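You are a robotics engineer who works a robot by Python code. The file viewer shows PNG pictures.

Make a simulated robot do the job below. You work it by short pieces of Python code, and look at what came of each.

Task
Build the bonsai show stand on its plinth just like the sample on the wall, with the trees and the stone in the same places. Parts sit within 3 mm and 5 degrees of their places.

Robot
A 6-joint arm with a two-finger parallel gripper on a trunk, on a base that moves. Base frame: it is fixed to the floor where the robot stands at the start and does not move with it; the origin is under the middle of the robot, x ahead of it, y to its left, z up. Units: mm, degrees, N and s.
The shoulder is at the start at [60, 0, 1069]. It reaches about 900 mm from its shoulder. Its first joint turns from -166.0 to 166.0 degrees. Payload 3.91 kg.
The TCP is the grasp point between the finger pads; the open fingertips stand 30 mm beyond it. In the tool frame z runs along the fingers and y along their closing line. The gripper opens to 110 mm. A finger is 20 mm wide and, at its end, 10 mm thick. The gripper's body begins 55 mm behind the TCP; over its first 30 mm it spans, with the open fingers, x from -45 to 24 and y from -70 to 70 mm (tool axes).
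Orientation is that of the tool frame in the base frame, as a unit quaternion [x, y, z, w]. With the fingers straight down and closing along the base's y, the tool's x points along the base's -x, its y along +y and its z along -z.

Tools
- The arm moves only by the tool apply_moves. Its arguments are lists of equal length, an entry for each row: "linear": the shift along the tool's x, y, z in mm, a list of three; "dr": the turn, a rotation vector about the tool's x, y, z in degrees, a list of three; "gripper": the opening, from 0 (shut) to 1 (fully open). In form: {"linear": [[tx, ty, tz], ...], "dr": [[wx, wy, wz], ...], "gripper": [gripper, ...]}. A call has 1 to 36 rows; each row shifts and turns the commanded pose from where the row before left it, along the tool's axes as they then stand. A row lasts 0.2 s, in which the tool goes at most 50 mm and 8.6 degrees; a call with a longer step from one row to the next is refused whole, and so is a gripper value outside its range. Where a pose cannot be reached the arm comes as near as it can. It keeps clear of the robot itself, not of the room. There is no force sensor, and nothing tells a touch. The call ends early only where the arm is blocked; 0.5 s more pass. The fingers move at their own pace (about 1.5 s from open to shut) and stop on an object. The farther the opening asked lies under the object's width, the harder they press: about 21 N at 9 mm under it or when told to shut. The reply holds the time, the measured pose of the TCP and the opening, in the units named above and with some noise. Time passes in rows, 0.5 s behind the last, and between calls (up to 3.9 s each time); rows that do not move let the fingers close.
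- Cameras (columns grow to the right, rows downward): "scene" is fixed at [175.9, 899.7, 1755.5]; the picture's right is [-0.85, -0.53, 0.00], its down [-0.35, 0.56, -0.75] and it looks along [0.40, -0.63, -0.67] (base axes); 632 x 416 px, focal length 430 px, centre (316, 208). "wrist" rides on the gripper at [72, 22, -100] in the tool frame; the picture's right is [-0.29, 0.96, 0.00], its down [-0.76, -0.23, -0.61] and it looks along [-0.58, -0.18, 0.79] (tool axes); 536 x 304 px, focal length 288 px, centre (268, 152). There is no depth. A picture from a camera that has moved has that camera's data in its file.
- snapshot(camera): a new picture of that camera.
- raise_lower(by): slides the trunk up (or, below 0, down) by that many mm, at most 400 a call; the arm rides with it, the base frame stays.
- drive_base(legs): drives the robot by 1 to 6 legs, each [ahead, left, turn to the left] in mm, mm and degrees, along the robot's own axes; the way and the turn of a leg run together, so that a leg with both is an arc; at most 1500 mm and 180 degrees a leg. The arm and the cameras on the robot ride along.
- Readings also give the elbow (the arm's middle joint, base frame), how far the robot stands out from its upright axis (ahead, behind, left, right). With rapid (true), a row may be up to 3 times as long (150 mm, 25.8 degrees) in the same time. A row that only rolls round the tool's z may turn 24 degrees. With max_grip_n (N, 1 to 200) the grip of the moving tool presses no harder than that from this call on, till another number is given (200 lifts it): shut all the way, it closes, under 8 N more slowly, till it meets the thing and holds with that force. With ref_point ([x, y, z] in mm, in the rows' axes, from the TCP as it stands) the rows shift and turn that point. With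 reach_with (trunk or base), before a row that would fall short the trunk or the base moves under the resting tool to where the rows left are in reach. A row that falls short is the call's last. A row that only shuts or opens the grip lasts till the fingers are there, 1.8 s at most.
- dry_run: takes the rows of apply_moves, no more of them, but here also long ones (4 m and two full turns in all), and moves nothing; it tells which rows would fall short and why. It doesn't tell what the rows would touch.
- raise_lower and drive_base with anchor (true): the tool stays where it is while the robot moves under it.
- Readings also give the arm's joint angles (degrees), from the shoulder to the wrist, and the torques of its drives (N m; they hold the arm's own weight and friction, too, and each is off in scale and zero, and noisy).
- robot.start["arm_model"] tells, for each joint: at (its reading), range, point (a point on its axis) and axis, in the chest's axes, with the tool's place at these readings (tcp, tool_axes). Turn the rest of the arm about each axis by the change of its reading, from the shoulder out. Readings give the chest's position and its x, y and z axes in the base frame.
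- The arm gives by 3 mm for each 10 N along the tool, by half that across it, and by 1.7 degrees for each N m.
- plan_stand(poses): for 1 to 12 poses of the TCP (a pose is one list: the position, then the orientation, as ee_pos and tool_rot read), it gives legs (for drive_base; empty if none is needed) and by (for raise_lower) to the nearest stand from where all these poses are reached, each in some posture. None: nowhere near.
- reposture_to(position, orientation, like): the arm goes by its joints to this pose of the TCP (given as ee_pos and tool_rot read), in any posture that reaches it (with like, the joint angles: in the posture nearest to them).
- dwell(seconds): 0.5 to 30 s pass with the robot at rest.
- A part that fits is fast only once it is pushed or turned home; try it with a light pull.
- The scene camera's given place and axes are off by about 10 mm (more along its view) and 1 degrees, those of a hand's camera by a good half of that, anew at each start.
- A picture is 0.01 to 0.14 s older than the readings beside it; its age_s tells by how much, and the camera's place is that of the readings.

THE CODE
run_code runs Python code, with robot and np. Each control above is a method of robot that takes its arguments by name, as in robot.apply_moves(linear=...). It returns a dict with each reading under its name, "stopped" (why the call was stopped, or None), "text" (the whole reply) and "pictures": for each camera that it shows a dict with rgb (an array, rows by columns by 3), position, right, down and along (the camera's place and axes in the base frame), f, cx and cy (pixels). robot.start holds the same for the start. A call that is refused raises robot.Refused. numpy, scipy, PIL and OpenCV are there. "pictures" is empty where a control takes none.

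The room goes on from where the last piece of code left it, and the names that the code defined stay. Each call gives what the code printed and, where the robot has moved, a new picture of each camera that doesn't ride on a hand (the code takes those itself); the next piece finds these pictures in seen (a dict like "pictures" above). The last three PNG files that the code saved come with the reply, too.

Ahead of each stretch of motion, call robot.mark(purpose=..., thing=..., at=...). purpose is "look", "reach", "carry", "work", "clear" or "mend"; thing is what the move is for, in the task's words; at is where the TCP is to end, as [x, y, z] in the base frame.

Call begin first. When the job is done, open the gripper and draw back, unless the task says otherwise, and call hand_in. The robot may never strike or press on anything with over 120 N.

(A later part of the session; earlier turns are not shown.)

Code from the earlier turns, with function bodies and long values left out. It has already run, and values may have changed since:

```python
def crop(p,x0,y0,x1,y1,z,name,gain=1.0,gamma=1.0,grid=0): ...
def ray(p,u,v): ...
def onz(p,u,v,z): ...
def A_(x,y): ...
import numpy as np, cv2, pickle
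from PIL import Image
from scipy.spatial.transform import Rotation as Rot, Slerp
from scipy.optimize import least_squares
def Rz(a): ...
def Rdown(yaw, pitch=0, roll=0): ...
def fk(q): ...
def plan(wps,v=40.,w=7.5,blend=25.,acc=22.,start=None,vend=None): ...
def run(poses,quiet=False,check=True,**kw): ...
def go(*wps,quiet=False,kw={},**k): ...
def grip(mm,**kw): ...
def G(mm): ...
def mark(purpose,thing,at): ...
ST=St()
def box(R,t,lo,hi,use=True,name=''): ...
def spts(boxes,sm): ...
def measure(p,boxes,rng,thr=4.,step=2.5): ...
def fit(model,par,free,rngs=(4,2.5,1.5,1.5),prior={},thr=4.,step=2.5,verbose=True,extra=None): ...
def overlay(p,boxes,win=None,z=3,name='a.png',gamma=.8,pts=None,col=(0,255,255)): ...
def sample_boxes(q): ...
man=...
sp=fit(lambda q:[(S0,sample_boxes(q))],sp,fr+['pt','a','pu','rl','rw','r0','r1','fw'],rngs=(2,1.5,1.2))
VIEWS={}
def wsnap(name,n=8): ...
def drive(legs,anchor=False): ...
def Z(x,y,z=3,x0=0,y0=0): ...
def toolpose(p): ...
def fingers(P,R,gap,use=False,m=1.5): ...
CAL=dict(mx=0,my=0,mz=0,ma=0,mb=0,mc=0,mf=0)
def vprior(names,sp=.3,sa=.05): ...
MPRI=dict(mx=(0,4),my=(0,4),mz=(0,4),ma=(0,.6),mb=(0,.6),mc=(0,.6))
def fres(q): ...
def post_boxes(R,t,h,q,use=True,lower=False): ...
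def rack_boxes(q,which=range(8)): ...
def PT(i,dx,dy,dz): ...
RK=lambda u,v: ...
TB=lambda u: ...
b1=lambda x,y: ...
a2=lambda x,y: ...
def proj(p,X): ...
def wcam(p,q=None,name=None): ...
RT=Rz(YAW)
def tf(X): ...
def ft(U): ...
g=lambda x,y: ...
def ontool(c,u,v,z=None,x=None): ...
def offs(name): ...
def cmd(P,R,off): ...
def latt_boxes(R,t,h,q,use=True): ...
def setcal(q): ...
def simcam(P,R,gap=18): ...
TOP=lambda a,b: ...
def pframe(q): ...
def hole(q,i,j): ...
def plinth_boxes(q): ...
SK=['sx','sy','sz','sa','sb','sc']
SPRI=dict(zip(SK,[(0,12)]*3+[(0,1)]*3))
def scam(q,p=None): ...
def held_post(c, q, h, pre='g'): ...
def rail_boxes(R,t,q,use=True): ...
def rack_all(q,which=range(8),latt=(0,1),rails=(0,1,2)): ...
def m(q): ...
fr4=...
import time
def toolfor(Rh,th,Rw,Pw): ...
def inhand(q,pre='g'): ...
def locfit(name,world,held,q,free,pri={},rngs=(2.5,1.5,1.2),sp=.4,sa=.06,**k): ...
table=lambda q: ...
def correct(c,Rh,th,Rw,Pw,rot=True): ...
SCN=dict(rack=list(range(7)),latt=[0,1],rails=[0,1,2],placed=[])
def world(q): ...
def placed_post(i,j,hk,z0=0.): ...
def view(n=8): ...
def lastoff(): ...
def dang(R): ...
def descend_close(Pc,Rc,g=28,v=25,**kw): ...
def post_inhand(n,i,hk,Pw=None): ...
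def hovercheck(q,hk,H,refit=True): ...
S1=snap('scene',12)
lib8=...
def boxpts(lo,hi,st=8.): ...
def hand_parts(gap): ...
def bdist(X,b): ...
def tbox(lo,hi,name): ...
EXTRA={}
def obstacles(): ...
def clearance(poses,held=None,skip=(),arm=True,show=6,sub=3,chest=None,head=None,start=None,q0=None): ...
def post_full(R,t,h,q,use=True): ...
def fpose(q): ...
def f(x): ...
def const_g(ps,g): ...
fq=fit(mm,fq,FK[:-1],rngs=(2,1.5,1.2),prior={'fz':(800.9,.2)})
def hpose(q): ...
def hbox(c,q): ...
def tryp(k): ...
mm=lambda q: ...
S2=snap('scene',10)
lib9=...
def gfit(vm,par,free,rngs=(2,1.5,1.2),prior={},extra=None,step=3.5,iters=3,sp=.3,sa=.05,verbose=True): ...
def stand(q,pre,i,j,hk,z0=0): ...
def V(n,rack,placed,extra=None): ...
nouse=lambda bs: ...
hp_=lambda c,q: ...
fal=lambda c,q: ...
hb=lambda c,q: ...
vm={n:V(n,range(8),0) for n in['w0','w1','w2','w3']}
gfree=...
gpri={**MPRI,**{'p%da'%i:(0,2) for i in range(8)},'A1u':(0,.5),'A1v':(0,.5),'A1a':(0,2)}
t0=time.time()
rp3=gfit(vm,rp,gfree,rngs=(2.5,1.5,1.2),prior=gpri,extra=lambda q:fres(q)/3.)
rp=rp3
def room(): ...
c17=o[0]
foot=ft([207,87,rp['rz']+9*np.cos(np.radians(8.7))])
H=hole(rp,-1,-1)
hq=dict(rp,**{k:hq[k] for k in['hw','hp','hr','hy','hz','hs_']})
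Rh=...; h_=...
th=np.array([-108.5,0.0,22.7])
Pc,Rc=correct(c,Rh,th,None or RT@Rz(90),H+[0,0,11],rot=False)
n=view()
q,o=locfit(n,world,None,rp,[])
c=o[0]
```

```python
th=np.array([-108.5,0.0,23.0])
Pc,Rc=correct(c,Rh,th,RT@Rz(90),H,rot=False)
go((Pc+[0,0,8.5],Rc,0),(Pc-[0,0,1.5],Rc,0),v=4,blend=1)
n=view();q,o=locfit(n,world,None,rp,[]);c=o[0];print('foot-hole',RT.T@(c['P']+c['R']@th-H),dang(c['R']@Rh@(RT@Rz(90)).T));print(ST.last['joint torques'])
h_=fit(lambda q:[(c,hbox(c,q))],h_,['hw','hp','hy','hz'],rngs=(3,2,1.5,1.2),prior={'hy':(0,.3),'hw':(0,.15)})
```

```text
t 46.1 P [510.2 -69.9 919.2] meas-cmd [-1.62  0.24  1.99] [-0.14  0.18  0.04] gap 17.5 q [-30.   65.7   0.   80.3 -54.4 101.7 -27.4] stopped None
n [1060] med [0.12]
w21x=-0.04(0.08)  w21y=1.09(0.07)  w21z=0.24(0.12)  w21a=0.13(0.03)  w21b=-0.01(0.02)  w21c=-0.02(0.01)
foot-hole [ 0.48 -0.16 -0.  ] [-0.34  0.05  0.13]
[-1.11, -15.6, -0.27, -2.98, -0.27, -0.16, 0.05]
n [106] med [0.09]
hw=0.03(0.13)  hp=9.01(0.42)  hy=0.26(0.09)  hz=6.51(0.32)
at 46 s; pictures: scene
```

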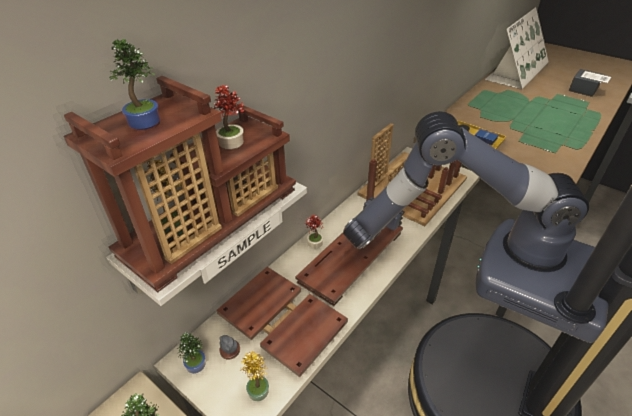

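```python
def scm(q):
    b=rack_all(q,range(8),(0,1),(0,1,2))+plinth_boxes(q);return scam(q),[dict(x,use=x['use'] if x['h'][2]<13 and x['h'][0]>50 and x['h'][1]>50 or x['h'][2]<.1 else False) for x in b]
rp=gfit({'S':scm},rp,SK,rngs=(3,2,1.5,1.2),prior=SPRI,step=2)
SC=scam(rp)
sp.update(pw=70,pl=185,h1=100,H=216.7,T=16.3,a=8.65,pu=48,rl=61.6,rw=6.5,r0=20.7,r1=31.2,fw=6.7,rx=0,ry=0,yaw=-6.5)
def f(x):
    q=dict(sp);q.update(zip('xyz',x));R=Rz(q['yaw']);t=np.array(x)
    return np.concatenate([proj(SC,R@np.array(m_(q))+t)-A_(*uv) for m_,uv in man])
s=least_squares(f,[700,460,1190]);sp.update(zip('xyz',s.x));print(np.abs(s.fun).max())
sp=gfit({'S':lambda q:(SC,sample_boxes(q))},sp,['x','y','z','yaw','rx','ry','T','sw','sl','pt'],rngs=(3,2,1.5,1.2),step=2)
print(tf([sp['x'],sp['y'],sp['z']]))
zs=sp['z']-30
print('shelf top corners',[tf(onz(SC,*A_(*x),zs)) for x in[(552,1352),(285,1135),(1285,790)]])
def onu(c,uv,u):
    o,d=ray(c,*uv);o=tf(o);d=RT.T@d;return o+d*(u-o[0])/d[0]
uf=tf(onz(SC,*A_(552,1352),zs))[0]
print('bottom',[onu(SC,A_(*x),uf) for x in[(553,1380),(1284,818),(775,1268),(1163,958)]],'bracket',onu(SC,A_(437,1315),319))
overlay(SC,sample_boxes(sp),(50,30,320,310),5);
```

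```text
{'S': (571, 0.11)}
sx=7.03(1.56)  sy=-3.94(1.05)  sz=4.84(2.29)  sa=-0.44(0.06)  sb=-0.87(0.10)  sc=0.01(0.04)
2.6113768733106326
{'S': (1384, 0.19)}
x=715.86(0.23)  y=457.83(0.17)  z=1190.27(0.22)  yaw=-6.77(0.03)  rx=0.15(0.02)  ry=0.29(0.05)  T=17.02(0.17)  sw=64.83(0.18)  sl=97.81(0.13)  pt=16.49(0.24)
[ 241.36 1046.37 1190.27]
shelf top corners [array([ 158.34, 1236.01, 1160.27]), array([ 322.77, 1236.94, 1160.27]), array([ 157.24,  840.89, 1160.27])]
bottom [array([ 158.34, 1239.24, 1147.9 ]), array([ 158.34,  840.86, 1143.47]), array([ 158.34, 1146.66, 1118.83]), array([ 158.34,  925.8 , 1118.39])] bracket [ 319.   1214.55 1031.77]
at 46 s; pictures: a.png
```

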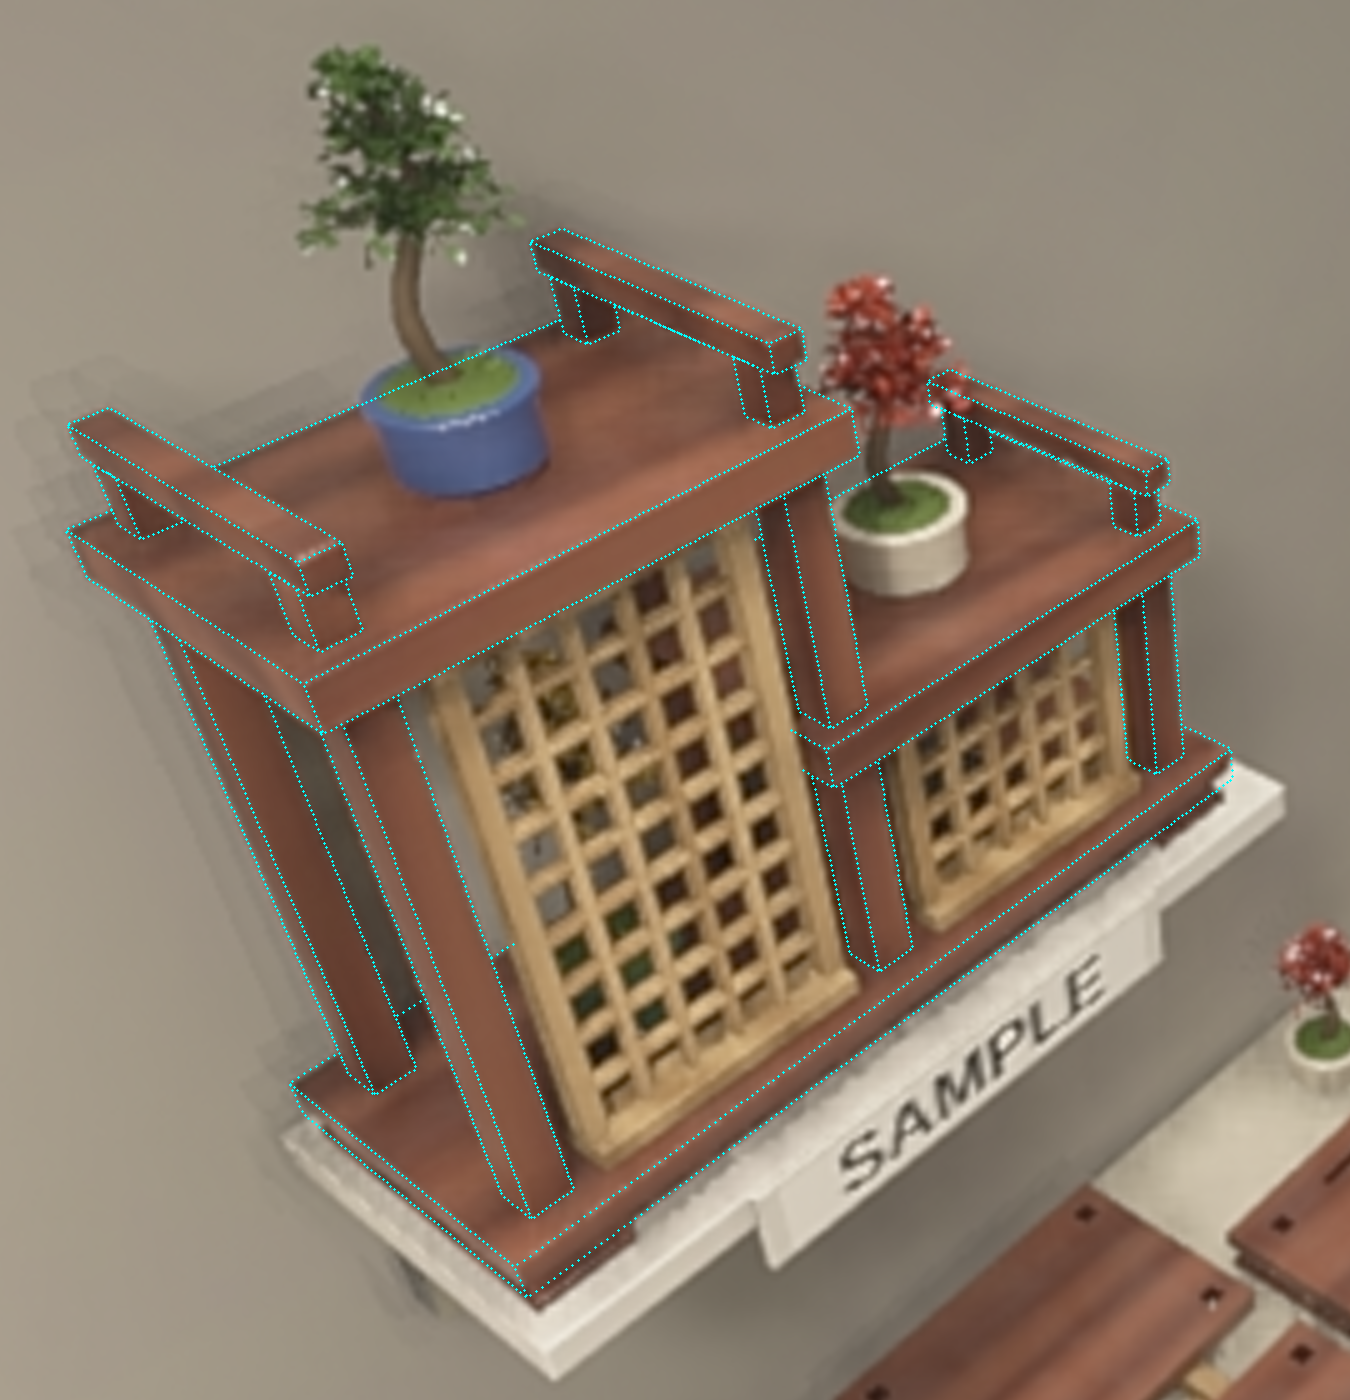

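```python
def room():
    return [tbox((319,-1500,0),(400,2500,2500),'wall'),tbox((0,0,752),(320,1245,779),'table'),tbox((-300,-900,765),(320,-48,826),'desk'),
      tbox((157,839,1143),(320,1247,1162),'wallshelf'),tbox((155,924,1116),(160,1150,1162),'label'),tbox((170,860,1160),(320,1233,1455),'sample'),tbox((200,1080,1420),(290,1170,1545),'sampletree'),
      tbox((200,862,1120),(320,885,1143),'bracket'),tbox((270,862,1025),(320,885,1143),'bracket'),tbox((200,1203,1120),(320,1226,1143),'bracket'),tbox((270,1203,1025),(320,1226,1143),'bracket'),
      tbox((0,1280,700),(320,1700,950),'sidetable')]
EXTRA['shelves']=[tbox((5,860,779),(310,1065,822),'')]
rp.update(A2u=0,A2v=0,A2a=0);SCN['placed'].append(lambda q:stand(q,'A2',-1,-1,'H'))
def rackpost(i): return np.array([rp['p%dx'%i],rp['p%dy'%i],rp['rz']])
RD=Rdown(-6.5);RT_=Rz(-6.5)
P=ST.Pc.copy();R=ST.Rc.copy();g_=G(36)
tgt=rackpost(5)+[0,0,100+42]
Rm=Slerp([0,1],Rot.from_matrix(np.array([R,RD])))
ps=const_g(plan([(P-R[:,2]*50,R,None,25),(ft([15,585,985]),Rm([.4]).as_matrix()[0],None),(ft([-25,480,990]),Rm([.8]).as_matrix()[0],None),(ft([10,370,985]),RD,None),(tgt+[0,0,35],RD,None),(tgt,RD,None,20)],blend=35),g_)
clearance(ps,start=(P,R,g_),show=8)
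```

```text
clr 7 row 0/26 ('finger', 'part@95,493,917')
  clr 15 row 25/26 ('finger', 'part@135,213,845')
  clr 16 row 25/26 ('finger', 'part@135,213,897')
  clr 26 row 25/26 ('finger', 'part@135,154,845')
  clr 28 row 25/26 ('finger', 'part@135,154,897')
  clr 38 row 13/26 ('body', 'part@95,493,917')
  clr 41 row 12/26 ('body', 'part@95,493,1027')
  clr 52 row 21/26 ('finger', 'part@65,214,897')
  q min [-35.  15.  73. -54.  51. -29.   0.] max [ 32.  67. 114.   0. 107.  11.   0.] maxstep [9. 4. 7. 5. 5. 7.]
at 46 s; pictures: none, as the robot has not moved
```

```python
mark('clear','long post',ST.P-ST.R[:,2]*50)
grip(36)
n=view();overlay(wcam(n),world(rp),None,2,'b.png')
mark('reach','short post',rackpost(5)+[0,0,62])
run(ps)
n=view();q,o=locfit(n,world,None,rp,[]);c=o[0];print('tool-post',RT.T@(c['P']-tgt),dang(c['R']@RD.T))
overlay(*o,None,3,'a.png');
```

```text
t 47.3 P [510.6 -69.7 918.3] meas-cmd [-1.22  0.44  1.09] [-0.08  0.23  0.1 ] gap 35.5 q [-29.9  66.    0.   80.1 -54.5 101.7 -27.4] stopped None
t 53.5 P [ 516.4 -356.6  938.1] meas-cmd [-1.37  1.    0.19] [-0.23  0.01  0.08] gap 35.5 q [ 31.5  40.8   0.   84.9  -0.3  54.1 -24.8] stopped None
n [1008] med [0.17]
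w23x=0.28(0.04)  w23y=-0.00(0.04)  w23z=0.24(0.04)  w23a=0.06(0.01)  w23b=-0.00(0.02)  w23c=0.04(0.01)
tool-post [-0.91  0.75  0.22] [-0.21 -0.03  0.08]
at 54 s; pictures: scene, b.png, a.png
```

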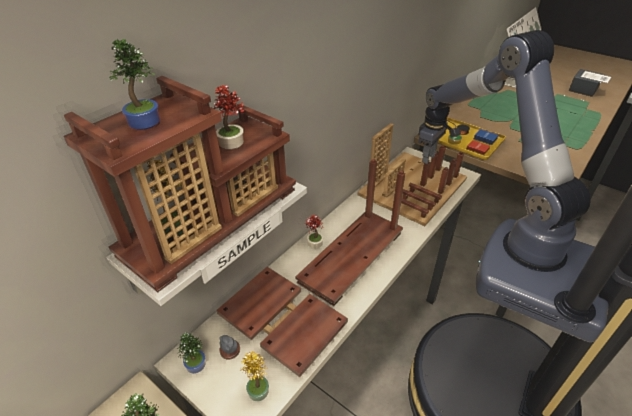

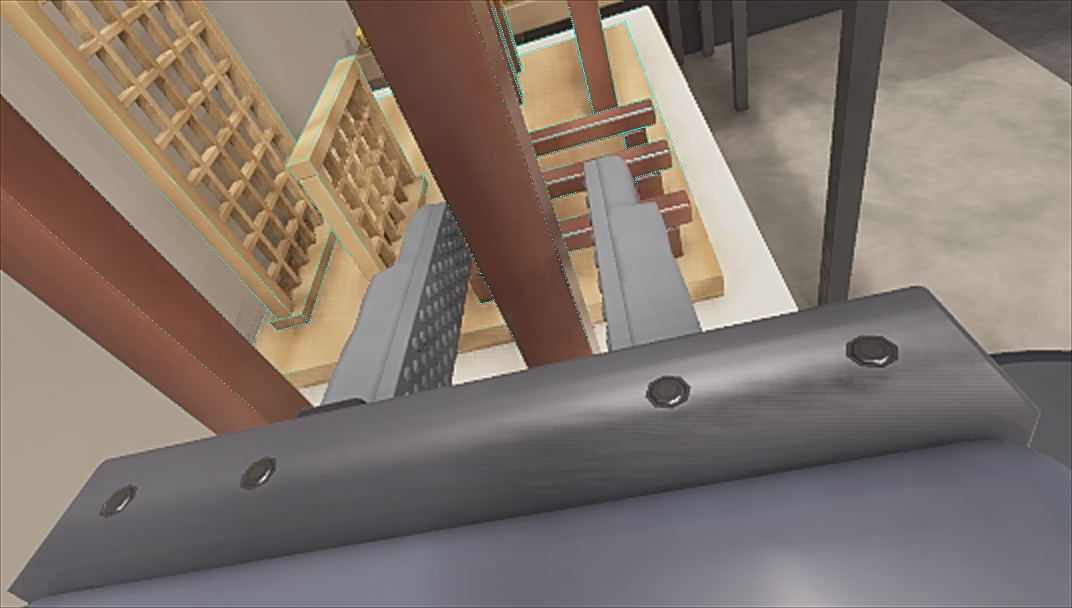

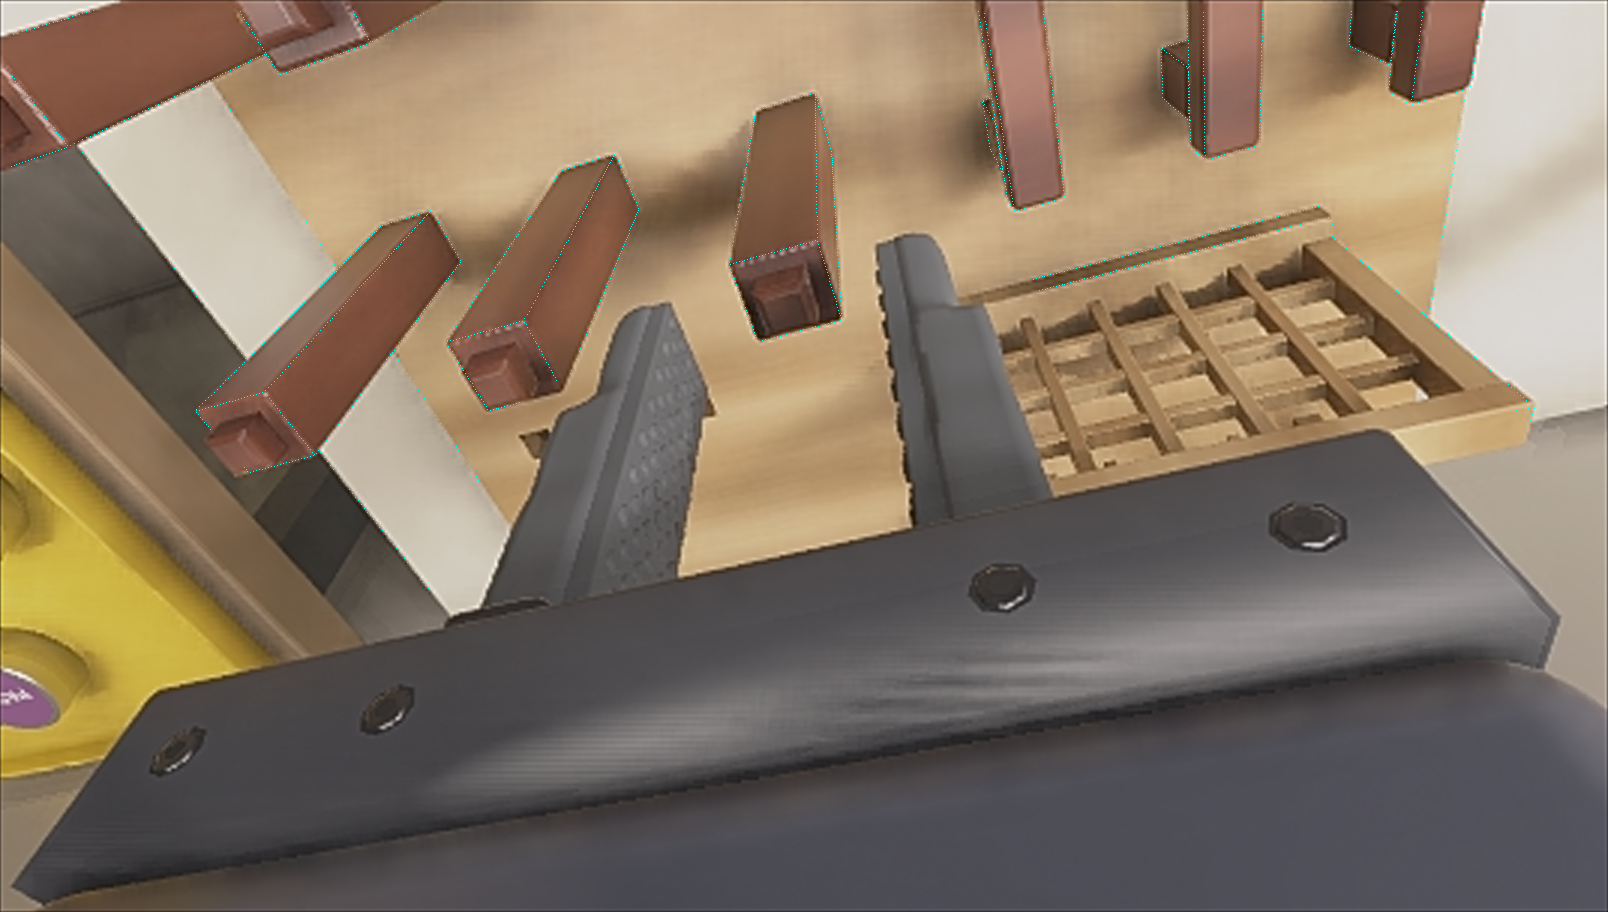

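```python
def pick_post(i,c,tgt,h=62,hk='h1',Rg=None):
    Rg=RD if Rg is None else Rg
    Pc=ST.Pc+(rackpost(i)+[0,0,h]-c['P']);Rc=Rg@c['R'].T@ST.Rc
    run(const_g(plan([(Pc,Rc,None)],v=28),ST.g),quiet=True);grip(0)
    SCN['rack'].remove(i);n=view();gq,o=post_inhand(n,i,hk);return gq,o
def postheld(gq,h=100):
    Rh,th=inhand(gq);return boxpts((-9,-9,-8),(9,9,h+8),6)@Rh.T+th
gq,o=pick_post(5,c,tgt,61);overlay(*o,(160,0,400,200),4,'a.png')
H=hole(rp,1,1);Pt,Rt=toolfor(*inhand(gq),RT_,H+[0,0,16]);P=ST.Pc.copy()
ps=plan([(P+[0,0,18],None,0,14),(P+[0,0,65],None,0),(ft([110,290,930]),Rt,0),(ft([0,420,925]),Rt,0),(ft([0,580,920]),Rt,0),(ft([130,770,900]),Rt,0),(Pt+[0,0,10],Rt,0,25),(Pt,Rt,0,12)],blend=40)
clearance(ps,postheld(gq),show=10)
```

```text
t 55.4 P [ 518.6 -357.5  855.9] meas-cmd [ 0.01  0.95 -0.79] [-0.07  0.3   0.16] gap 17.5 q [ 31.5  50.3   0.   85.4   0.   44.6 -25.1] stopped None
n [1229] med [0.25]
w24x=0.03(0.01)  w24y=0.39(0.02)  w24z=1.31(0.03)  w24a=0.08(0.01)  w24b=-0.00(0.01)  w24c=-0.01(0.01)  gx=0.72(0.12)  gy=0.31(0.09)  gz=60.09(0.26)  ga=1.45(0.09)  gb=-4.23(0.15)
  clr -5 row 0/24 ('held', 'part@165,229,787')
  clr 4 row 22/24 ('forearm', 'wallshelf')
  clr 6 row 22/24 ('wrist', 'wallshelf')
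  clr 8 row 23/24 ('held', 'part@143,653,802')
  clr 8 row 22/24 ('forearm', 'bracket')
  clr 11 row 22/24 ('wrist', 'bracket')
  clr 12 row 0/24 ('held', 'table')
  clr 16 row 0/24 ('body', 'part@135,154,897')
  clr 19 row 0/24 ('body', 'part@135,154,845')
  clr 26 row 0/24 ('finger', 'part@135,154,845')
  q min [-32.  25.  40.  -0.  42. -25.   0.] max [ 32.  69. 117.   5.  74.  37.   0.] maxstep [7. 5. 9. 1. 4. 7.]
at 55 s; pictures: scene, a.png
```

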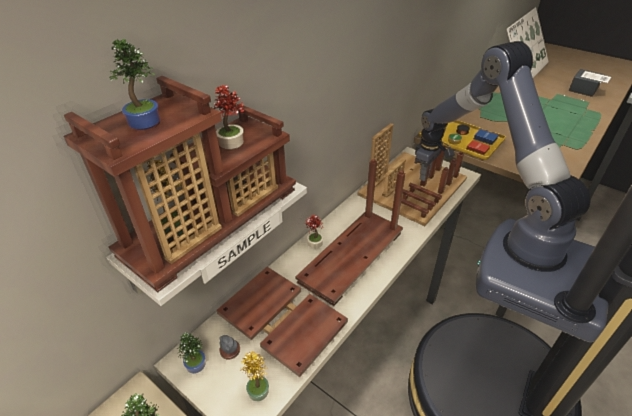

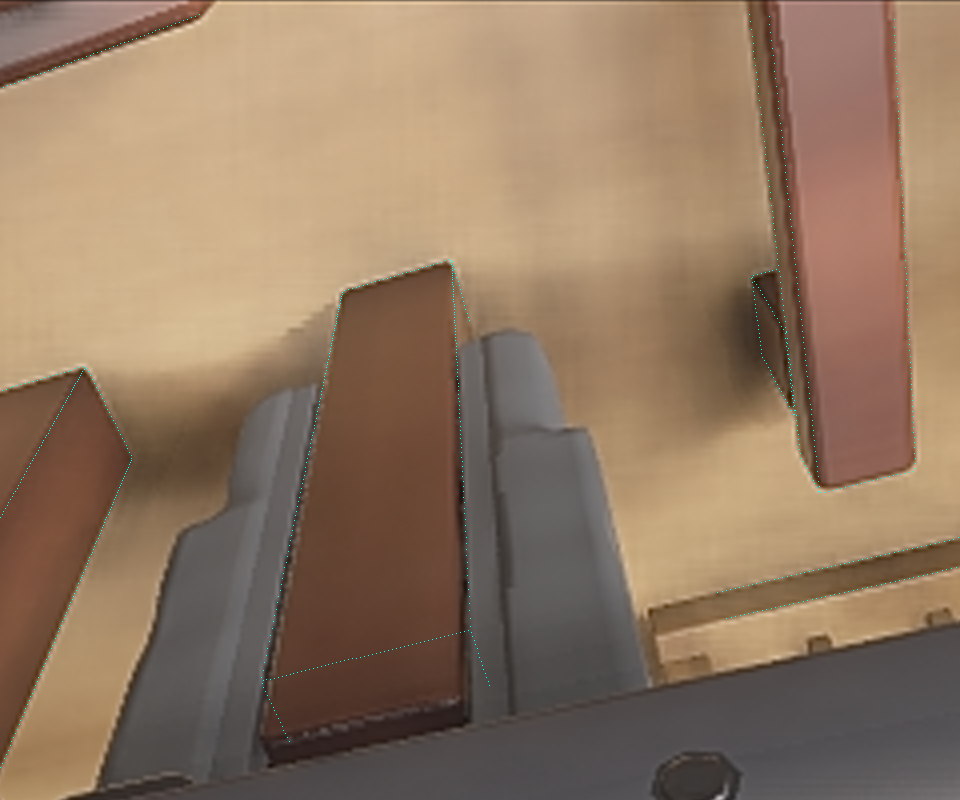

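```python
def fingers(P,R,gap,use=False,m=1.5):
    bs=[];gap=max(gap,0)+.6
    for s in(-1,1):
        bs.append(box(R,P,(-10-m,s*(gap/2),0),(10+m,s*(gap/2+10+m),29+m),use=use));bs.append(box(R,P,(-10-m,s*(gap/2),-60),(10+m,s*(gap/2+17+m),10+m),use=False))
    return bs
def held_post(c,q,h,pre='g'):
    Rh,th=inhand(q,pre);R=c['R']@Rh;t=c['P']+c['R']@th;a=q['a'];L=max(q.get('gL',60)-34,8)
    return [box(R,t,(-a,-a,0),(a,a,L),use=lambda p,e:not(p[2]>0 and e[2]>0)),box(R,t,(-a,-a,L),(a,a,h),use=lambda p,e:p[2]>0 and e[2]>0 and (Rh@p)[0]>0 and (Rh@e)[0]>0),box(R,t,(-5,-5,h),(5,5,h+7),use=False)]
def post_inhand(n,i,hk,Pw=None):
    c=wcam(n,{n+k:0 for k in'xyzabc'});Pw=rackpost(i) if Pw is None else Pw;th=c['R'].T@(Pw-c['P']);gb=dang(c['R'].T@Rot.from_matrix(c['R']).as_matrix()@np.eye(3))[1]
    zt=c['R'].T@np.array([0,0,-1.]);gb=np.degrees(np.arctan2(zt[0],zt[2]))
    q=dict(rp,gx=th[0],gy=0,gz=th[2],ga=0,gb=gb,gc=0,gL=th[2])
    q,o=locfit(n,world,lambda c,q:held_post(c,q,q[hk]),q,['gx','gy','gz','ga','gb'],pri={'gz':(th[2],.3),'ga':(0,.2),'gb':(gb,.4),'gy':(0,.4)},rngs=(3,2.5,1.5,1.2))
    return q,o
gq,o=post_inhand('w24',5,'h1');overlay(*o,(160,0,400,200),4,'a.png')
Pt,Rt=toolfor(*inhand(gq),RT_,H+[0,0,14]);P=ST.Pc.copy()
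ps=plan([(P+[0,0,18],None,0,14),(P+[0,0,65],None,0),(ft([110,290,930]),Rt,0),(ft([0,420,925]),Rt,0),(ft([0,580,920]),Rt,0),(ft([130,740,895]),Rt,0),(Pt+[0,0,5],Rt,0,25),(Pt,Rt,0,12)],blend=40)
clearance(ps,postheld(gq),show=10)
```

```text
n [1184] med [0.25]
w24x=0.03(0.01)  w24y=0.39(0.02)  w24z=1.31(0.03)  w24a=0.08(0.01)  w24b=-0.00(0.01)  w24c=-0.01(0.01)  gx=0.86(0.12)  gy=0.28(0.09)  gz=60.20(0.28)  ga=0.01(0.19)  gb=-0.52(0.11)
  clr -4 row 0/24 ('held', 'part@165,229,787')
  clr 6 row 23/24 ('held', 'part@143,653,802')
  clr 6 row 22/24 ('forearm', 'wallshelf')
  clr 7 row 23/24 ('forearm', 'bracket')
  clr 8 row 22/24 ('wrist', 'wallshelf')
  clr 9 row 23/24 ('wrist', 'bracket')
  clr 13 row 0/24 ('held', 'table')
  clr 16 row 0/24 ('body', 'part@135,154,897')
  clr 19 row 0/24 ('body', 'part@135,154,845')
  clr 26 row 0/24 ('finger', 'part@135,154,845')
  q min [-33.  23.  43.  -0.  38. -25.   0.] max [ 32.  68. 119.   0.  70.  39.   0.] maxstep [7. 5. 8. 0. 4. 7.]
at 55 s; pictures: a.png
```

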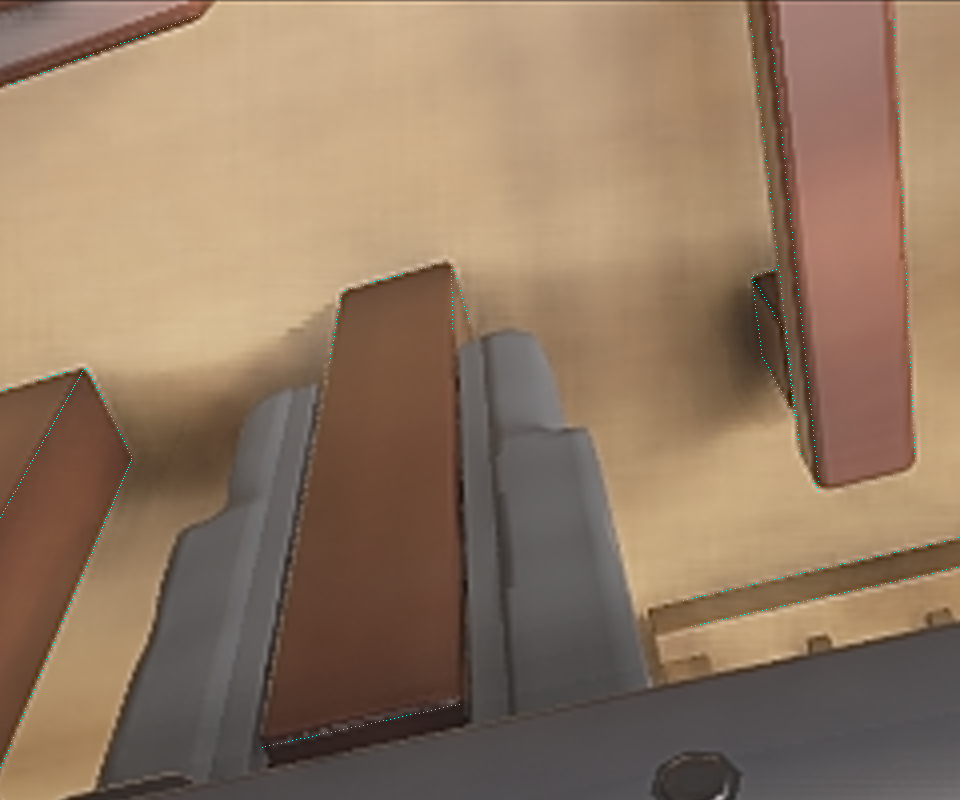

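```python
def armov(S,q,chest,win,z,name,rs=(40,50)):
    sc=scam(rp,S);P,R,J=fk(q);J=J+chest;im=crop(sc,*win,z,None,gamma=.7)
    for j in(5,3):
        uv=proj(sc,J[j]);d=(J[j]-sc['position'])@sc['along']
        for r in rs: cv2.circle(im,(int((uv[0]-win[0]+.5)*z),int((uv[1]-win[1]+.5)*z)),int(r*sc['f']/d*z),(0,255,255),1)
    return im
a=armov(S1,VIEWS['w14']['q'],ST.chest,(370,70,470,170),8,None);b=armov(S2,VIEWS['w19']['q'],ST.chest,(320,160,420,260),8,None)
Image.fromarray(np.hstack([a,b])).save('a.png')
```

```text
at 55 s; pictures: a.png
```

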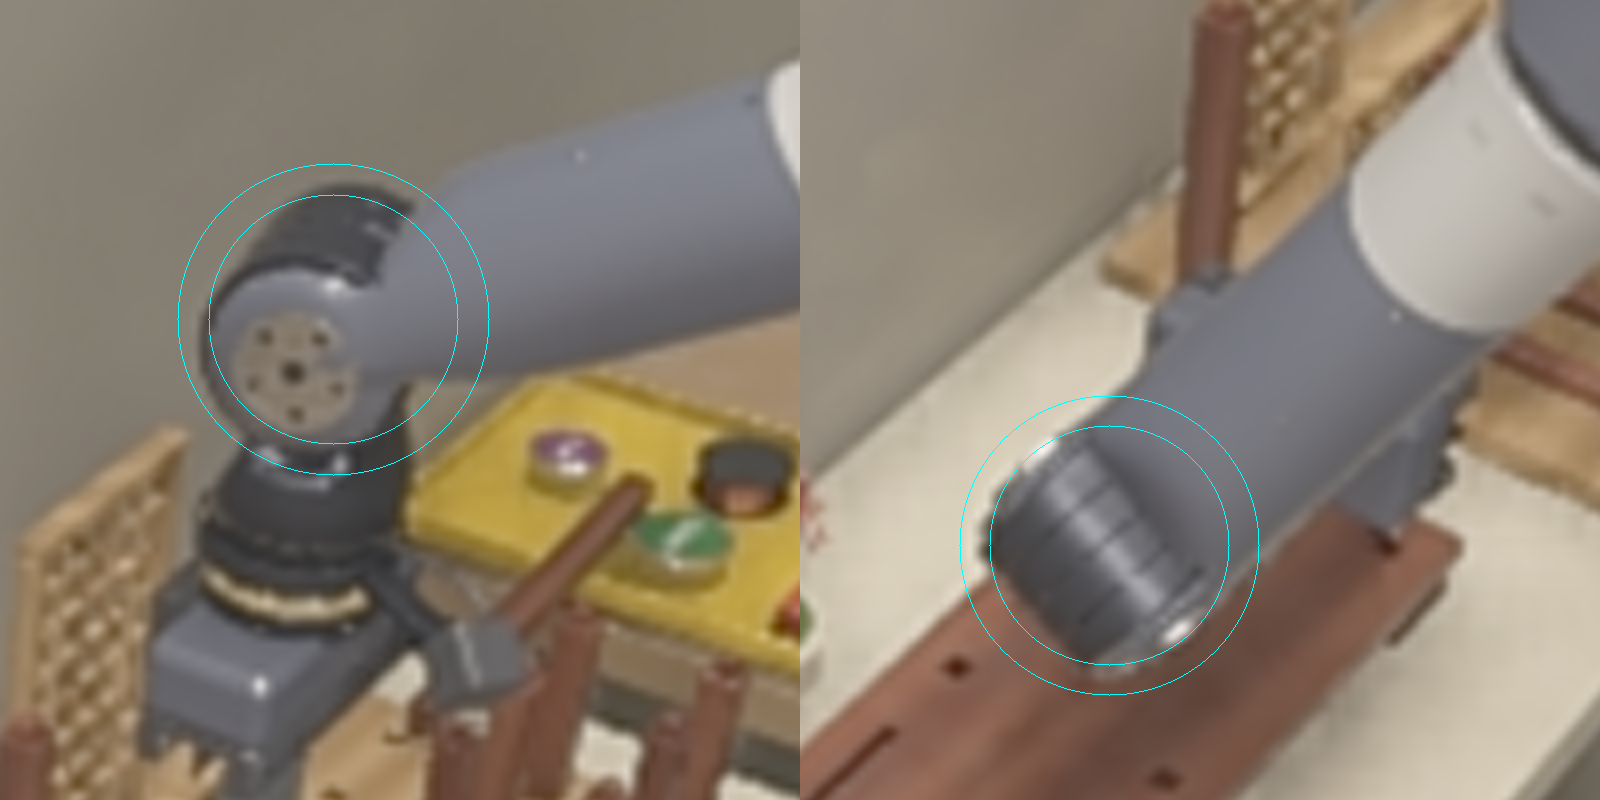

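```python
exec(lib8.replace("for d in(150,175,205)]),50)","for d in(150,175,205)]),44)").replace("(np.linspace(J[3],J[5],14),52)","(np.linspace(J[3],J[5],14),np.linspace(54,38,14))").replace("d=bdist(X,b).min()-r","d=(bdist(X,b)-r).min()").replace("def room():","def room_old():").replace("EXTRA={}",""))
def hovercheck(q,hk,H,Rw=None):
    n=view();q0=dict(q);Rw=RT_ if Rw is None else Rw
    q,o=locfit(n,world,lambda c,q:held_post(c,q,q[hk]),q,['gx','gy','ga','gb'],pri={k:(q0[k],s) for k,s in[('gx',.15),('gy',.2),('ga',.15),('gb',.15)]},rngs=(3,2.5,1.5,1.2))
    c=o[0];Rh,th=inhand(q);d=RT.T@(c['P']+c['R']@th-H);print('foot-hole',d,'tilt',dang(c['R']@Rh@Rw.T),'gap',ST.gap)
    return q,o,d
mark('carry','short post',Pt-[0,0,14])
run(ps);gq,o,d=hovercheck(gq,'h1',H);overlay(*o,None,3,'a.png');
```

```text
t 60.7 P [641.9 235.1 881.8] meas-cmd [-0.53  3.94 -1.48] [0.2  0.16 0.08] gap 17.3 q [-32.9  67.9   0.   42.5   0.5  70.   39.2] stopped None
n [284] med [0.1]
w25x=0.15(0.11)  w25y=-0.05(0.09)  w25z=-0.39(0.19)  w25a=0.01(0.05)  w25b=-0.01(0.05)  w25c=0.05(0.03)  gx=1.04(0.09)  gy=0.28(0.08)  ga=-0.01(0.15)  gb=-0.45(0.07)
foot-hole [-1.35  3.56 12.66] tilt [0.1  0.19 0.11] gap 17.3
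at 61 s; pictures: scene, a.png
```

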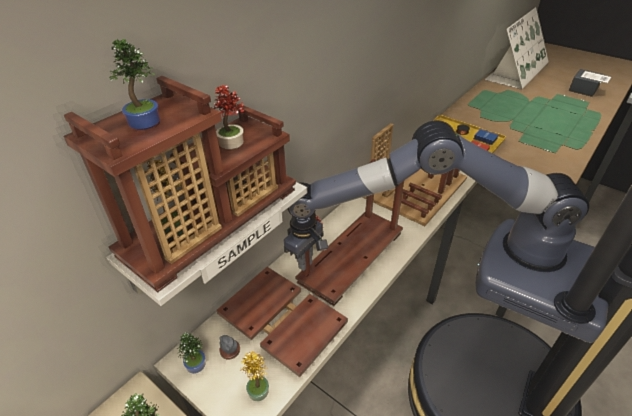

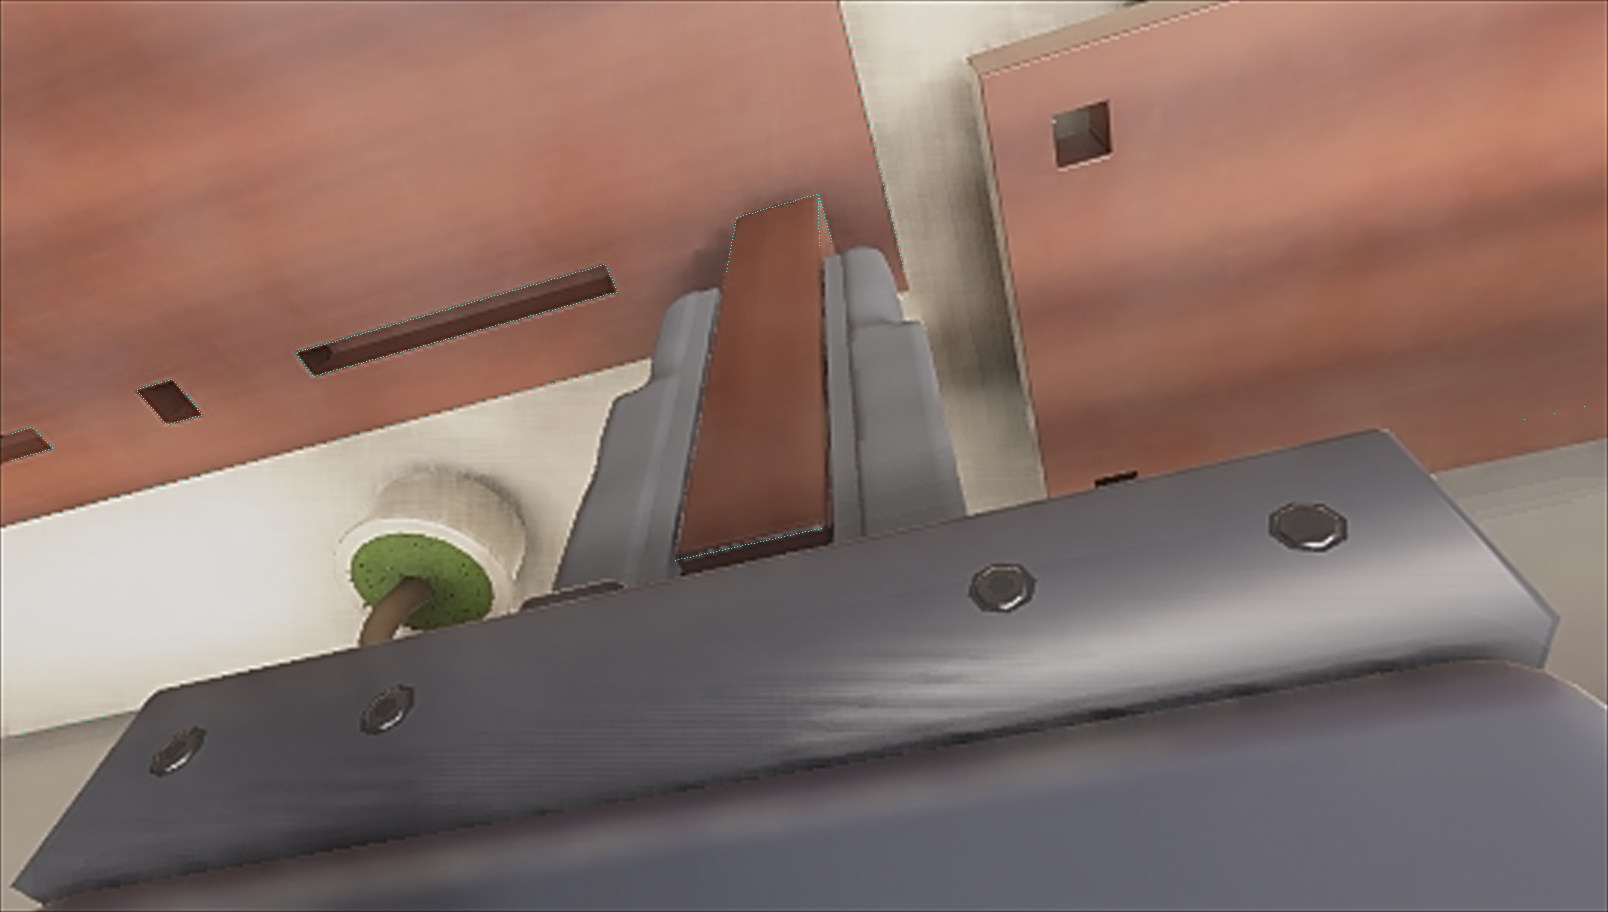

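```python
def insert(c,Rh,th,Rw,H,press=2.,z1=10.,rot=False,v=4.5):
    Pc,Rc=correct(c,Rh,th,Rw,H,rot=rot)
    z1=min(z1,ST.Pc[2]-Pc[2])
    ps=plan([(Pc+[0,0,z1],Rc,None)],v=6)+plan([(Pc-[0,0,press],Rc,None)],v=v,start=(Pc+[0,0,z1],Rc,ST.g))
    tq=np.array(ST.last['joint torques']);run(const_g(ps,ST.g));print('dtorque',np.array(ST.last['joint torques'])-tq)
mark('work','short post',Pt-[0,0,14])
insert(o[0],*inhand(gq),RT_,H)
gq2,o,d=hovercheck(gq,'h1',H);overlay(*o,(160,0,400,200),4,'a.png');
```

```text
t 61.9 P [641.9 231.7 878.3] meas-cmd [-1.47  4.23  9.68] [ 0.53 -0.09  0.07] gap 17.3 q [-32.4  67.9   0.   43.6   0.9  68.5  38.6] stopped None
dtorque [ 1.41 10.29  0.08  5.03 -0.71  0.17  0.05]
n [284] med [0.11]
w26x=-0.74(0.11)  w26y=-0.01(0.06)  w26z=-0.37(0.17)  w26a=0.02(0.05)  w26b=0.03(0.05)  w26c=0.02(0.03)  gx=1.09(0.07)  gy=0.27(0.10)  ga=-0.01(0.15)  gb=-0.37(0.07)
foot-hole [ 0.08 -0.38  8.06] tilt [ 0.57 -0.02  0.02] gap 17.3
at 62 s; pictures: scene, a.png
```

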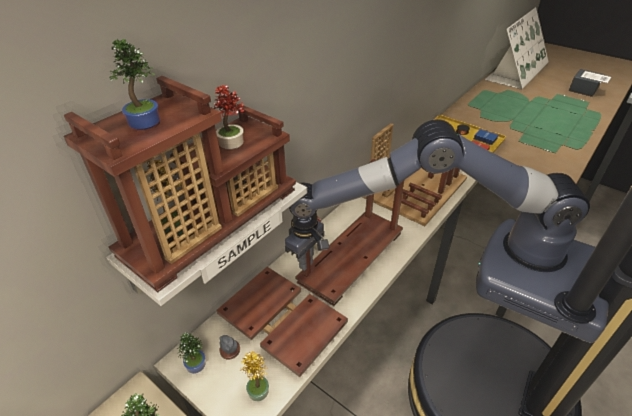

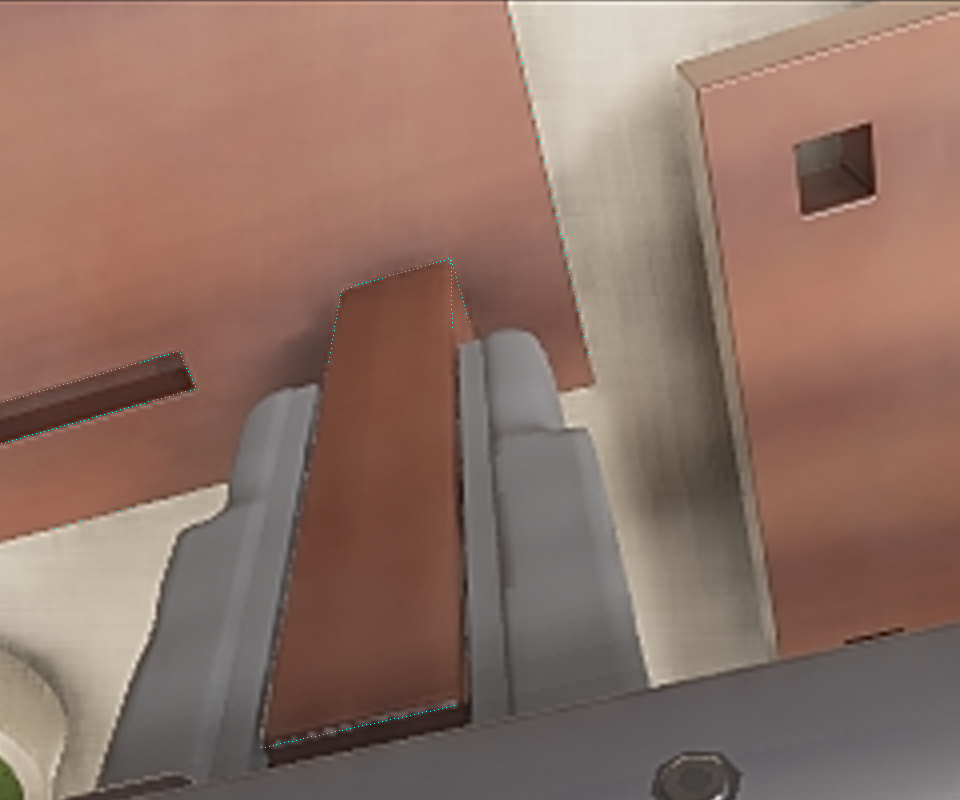

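```python
c24=wcam('w24');Rh,th=inhand(gq)
print('foot vs rack model',RT.T@(c24['P']+c24['R']@th-rackpost(5)), 'no corr',RT.T@(toolpose(VIEWS['w24'])[0]+c24['R']@th-rackpost(5)))
c23=wcam('w23')
a=overlay(c23,[],(235,70,290,120),16,None,gamma=.55,pts=[rackpost(5)+[0,0,99.7+z]+RT@[i*5,j*5,0] for i in(-1,1) for j in(-1,1) for z in(0,8)])
b=overlay(wcam('w15'),[],(60,0,115,50),16,None,gamma=.55)
Image.fromarray(np.hstack([a,b])).save('a.png')
c26=wcam('w26')
for z in(810,815,820):
    X=[tf(onz(c26,*Z(*x,4,160,0),z)) for x in[(795,143),(873,121),(877,196),(801,217)]];print(z,X,np.linalg.norm(X[1]-X[0]),np.linalg.norm(X[2]-X[1]))
c25=wcam('w25');overlay(c25,world(rp),(30,70,230,170),9,'b.png',gamma=.6);
```

```text
foot vs rack model [-0.91  0.94  1.3 ] no corr [-0.9   0.54 -0.01]
810 [array([184.29, 874.08, 810.  ]), array([184.43, 885.27, 810.  ]), array([195.59, 885.15, 810.  ]), array([195.5 , 873.83, 810.  ])] 11.187351657101983 11.157727054791433
815 [array([182.59, 872.98, 815.  ]), array([182.73, 883.85, 815.  ]), array([193.57, 883.73, 815.  ]), array([193.48, 872.74, 815.  ])] 10.869518126593222 10.84073516153785
820 [array([180.89, 871.88, 820.  ]), array([181.03, 882.43, 820.  ]), array([191.55, 882.32, 820.  ]), array([191.47, 871.65, 820.  ])] 10.551684596084462 10.523743268284468
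at 62 s; pictures: a.png, b.png
```

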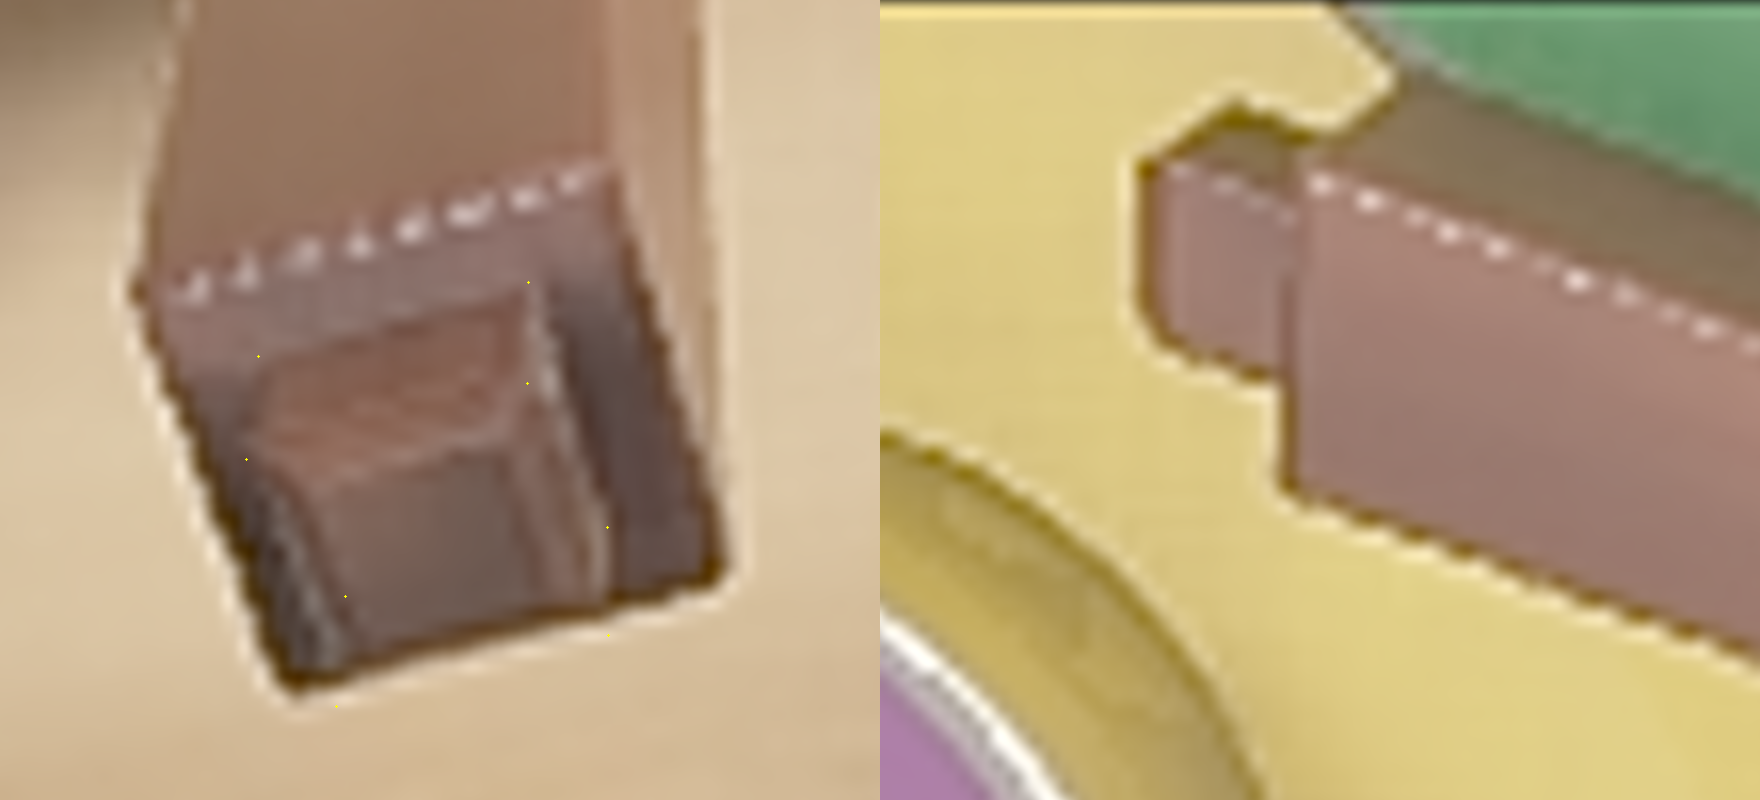

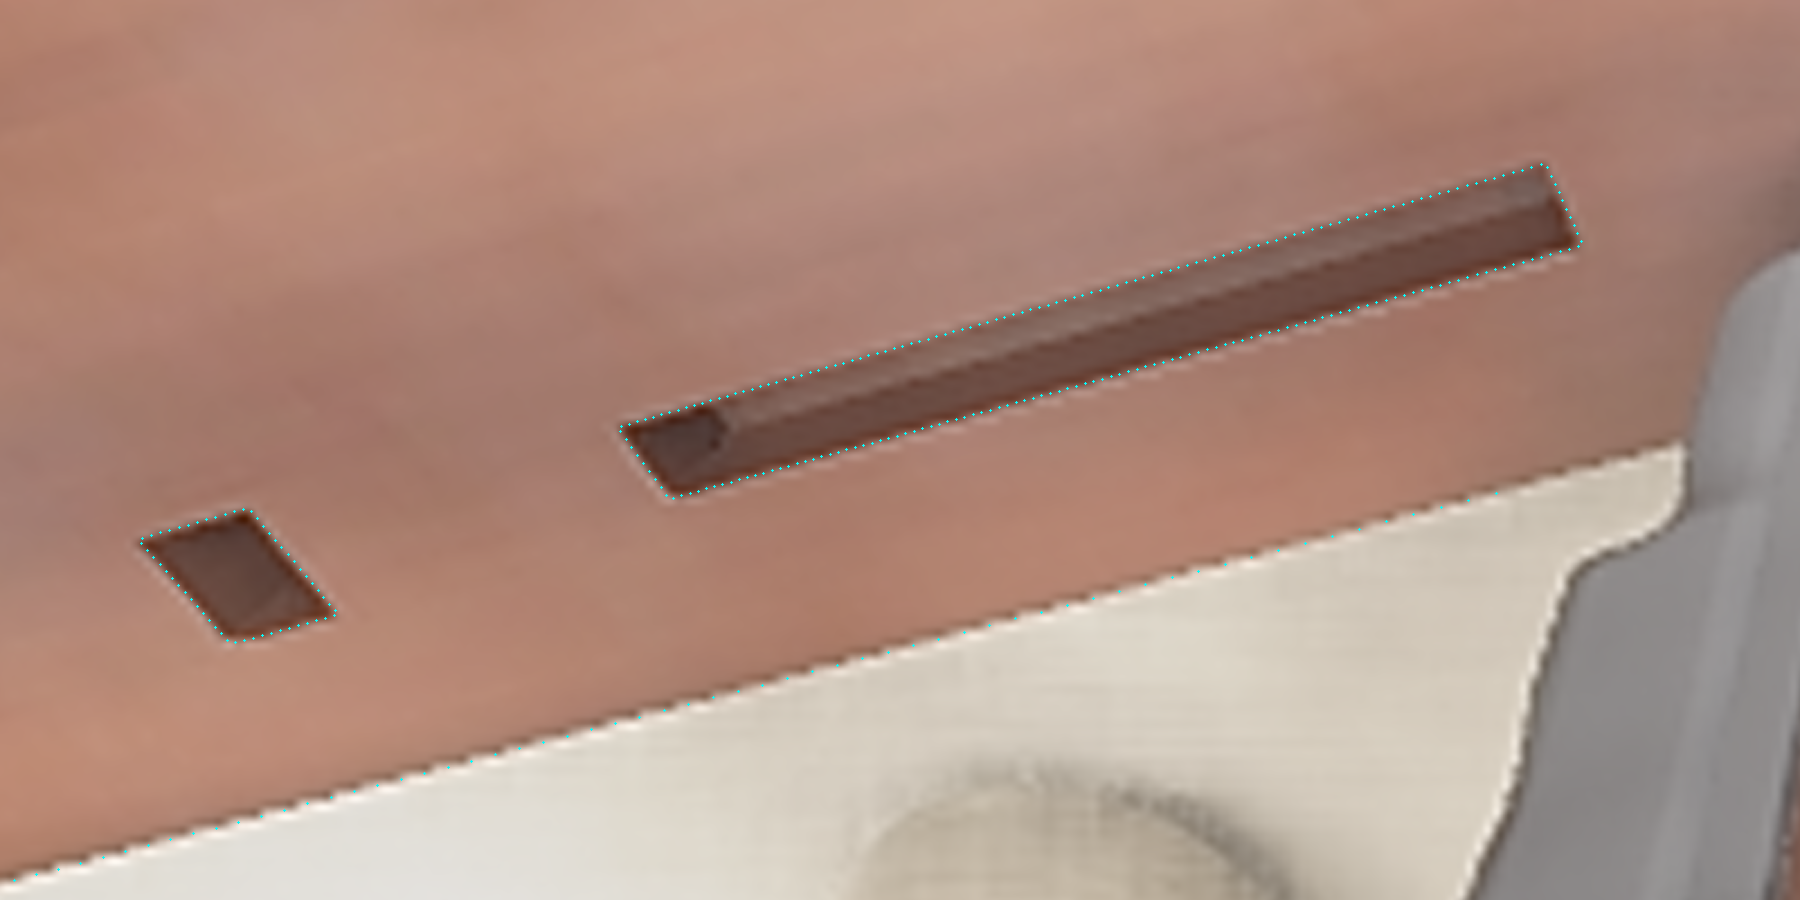

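```python
mark('mend','short post',Pt-[0,0,14])
P=ST.Pc+RT@[-.4,.5,0]+[0,0,6.5]
ps=[(P,ST.Rc,0.)]
run(ps);print(ST.last['joint torques'])
gq['gz']=61.3
gq2,o,d=hovercheck(gq,'h1',H)
```

```text
t 62.6 P [642.2 230.  875.3] meas-cmd [-0.83  1.99  0.18] [0.42 0.04 0.07] gap 17.3 q [-32.5  67.9   0.   43.9   0.9  68.3  38.7] stopped None
[0.17, -22.69, -0.02, -6.01, -0.47, 0.71, 0.02]
n [281] med [0.11]
w27x=-0.45(0.11)  w27y=0.74(0.06)  w27z=-0.42(0.17)  w27a=0.03(0.05)  w27b=0.01(0.05)  w27c=0.04(0.03)  gx=0.67(0.09)  gy=0.15(0.10)  ga=-0.03(0.15)  gb=-0.33(0.07)
foot-hole [-0.28 -0.33  3.88] tilt [0.53 0.24 0.06] gap 17.3
at 63 s; pictures: scene
```

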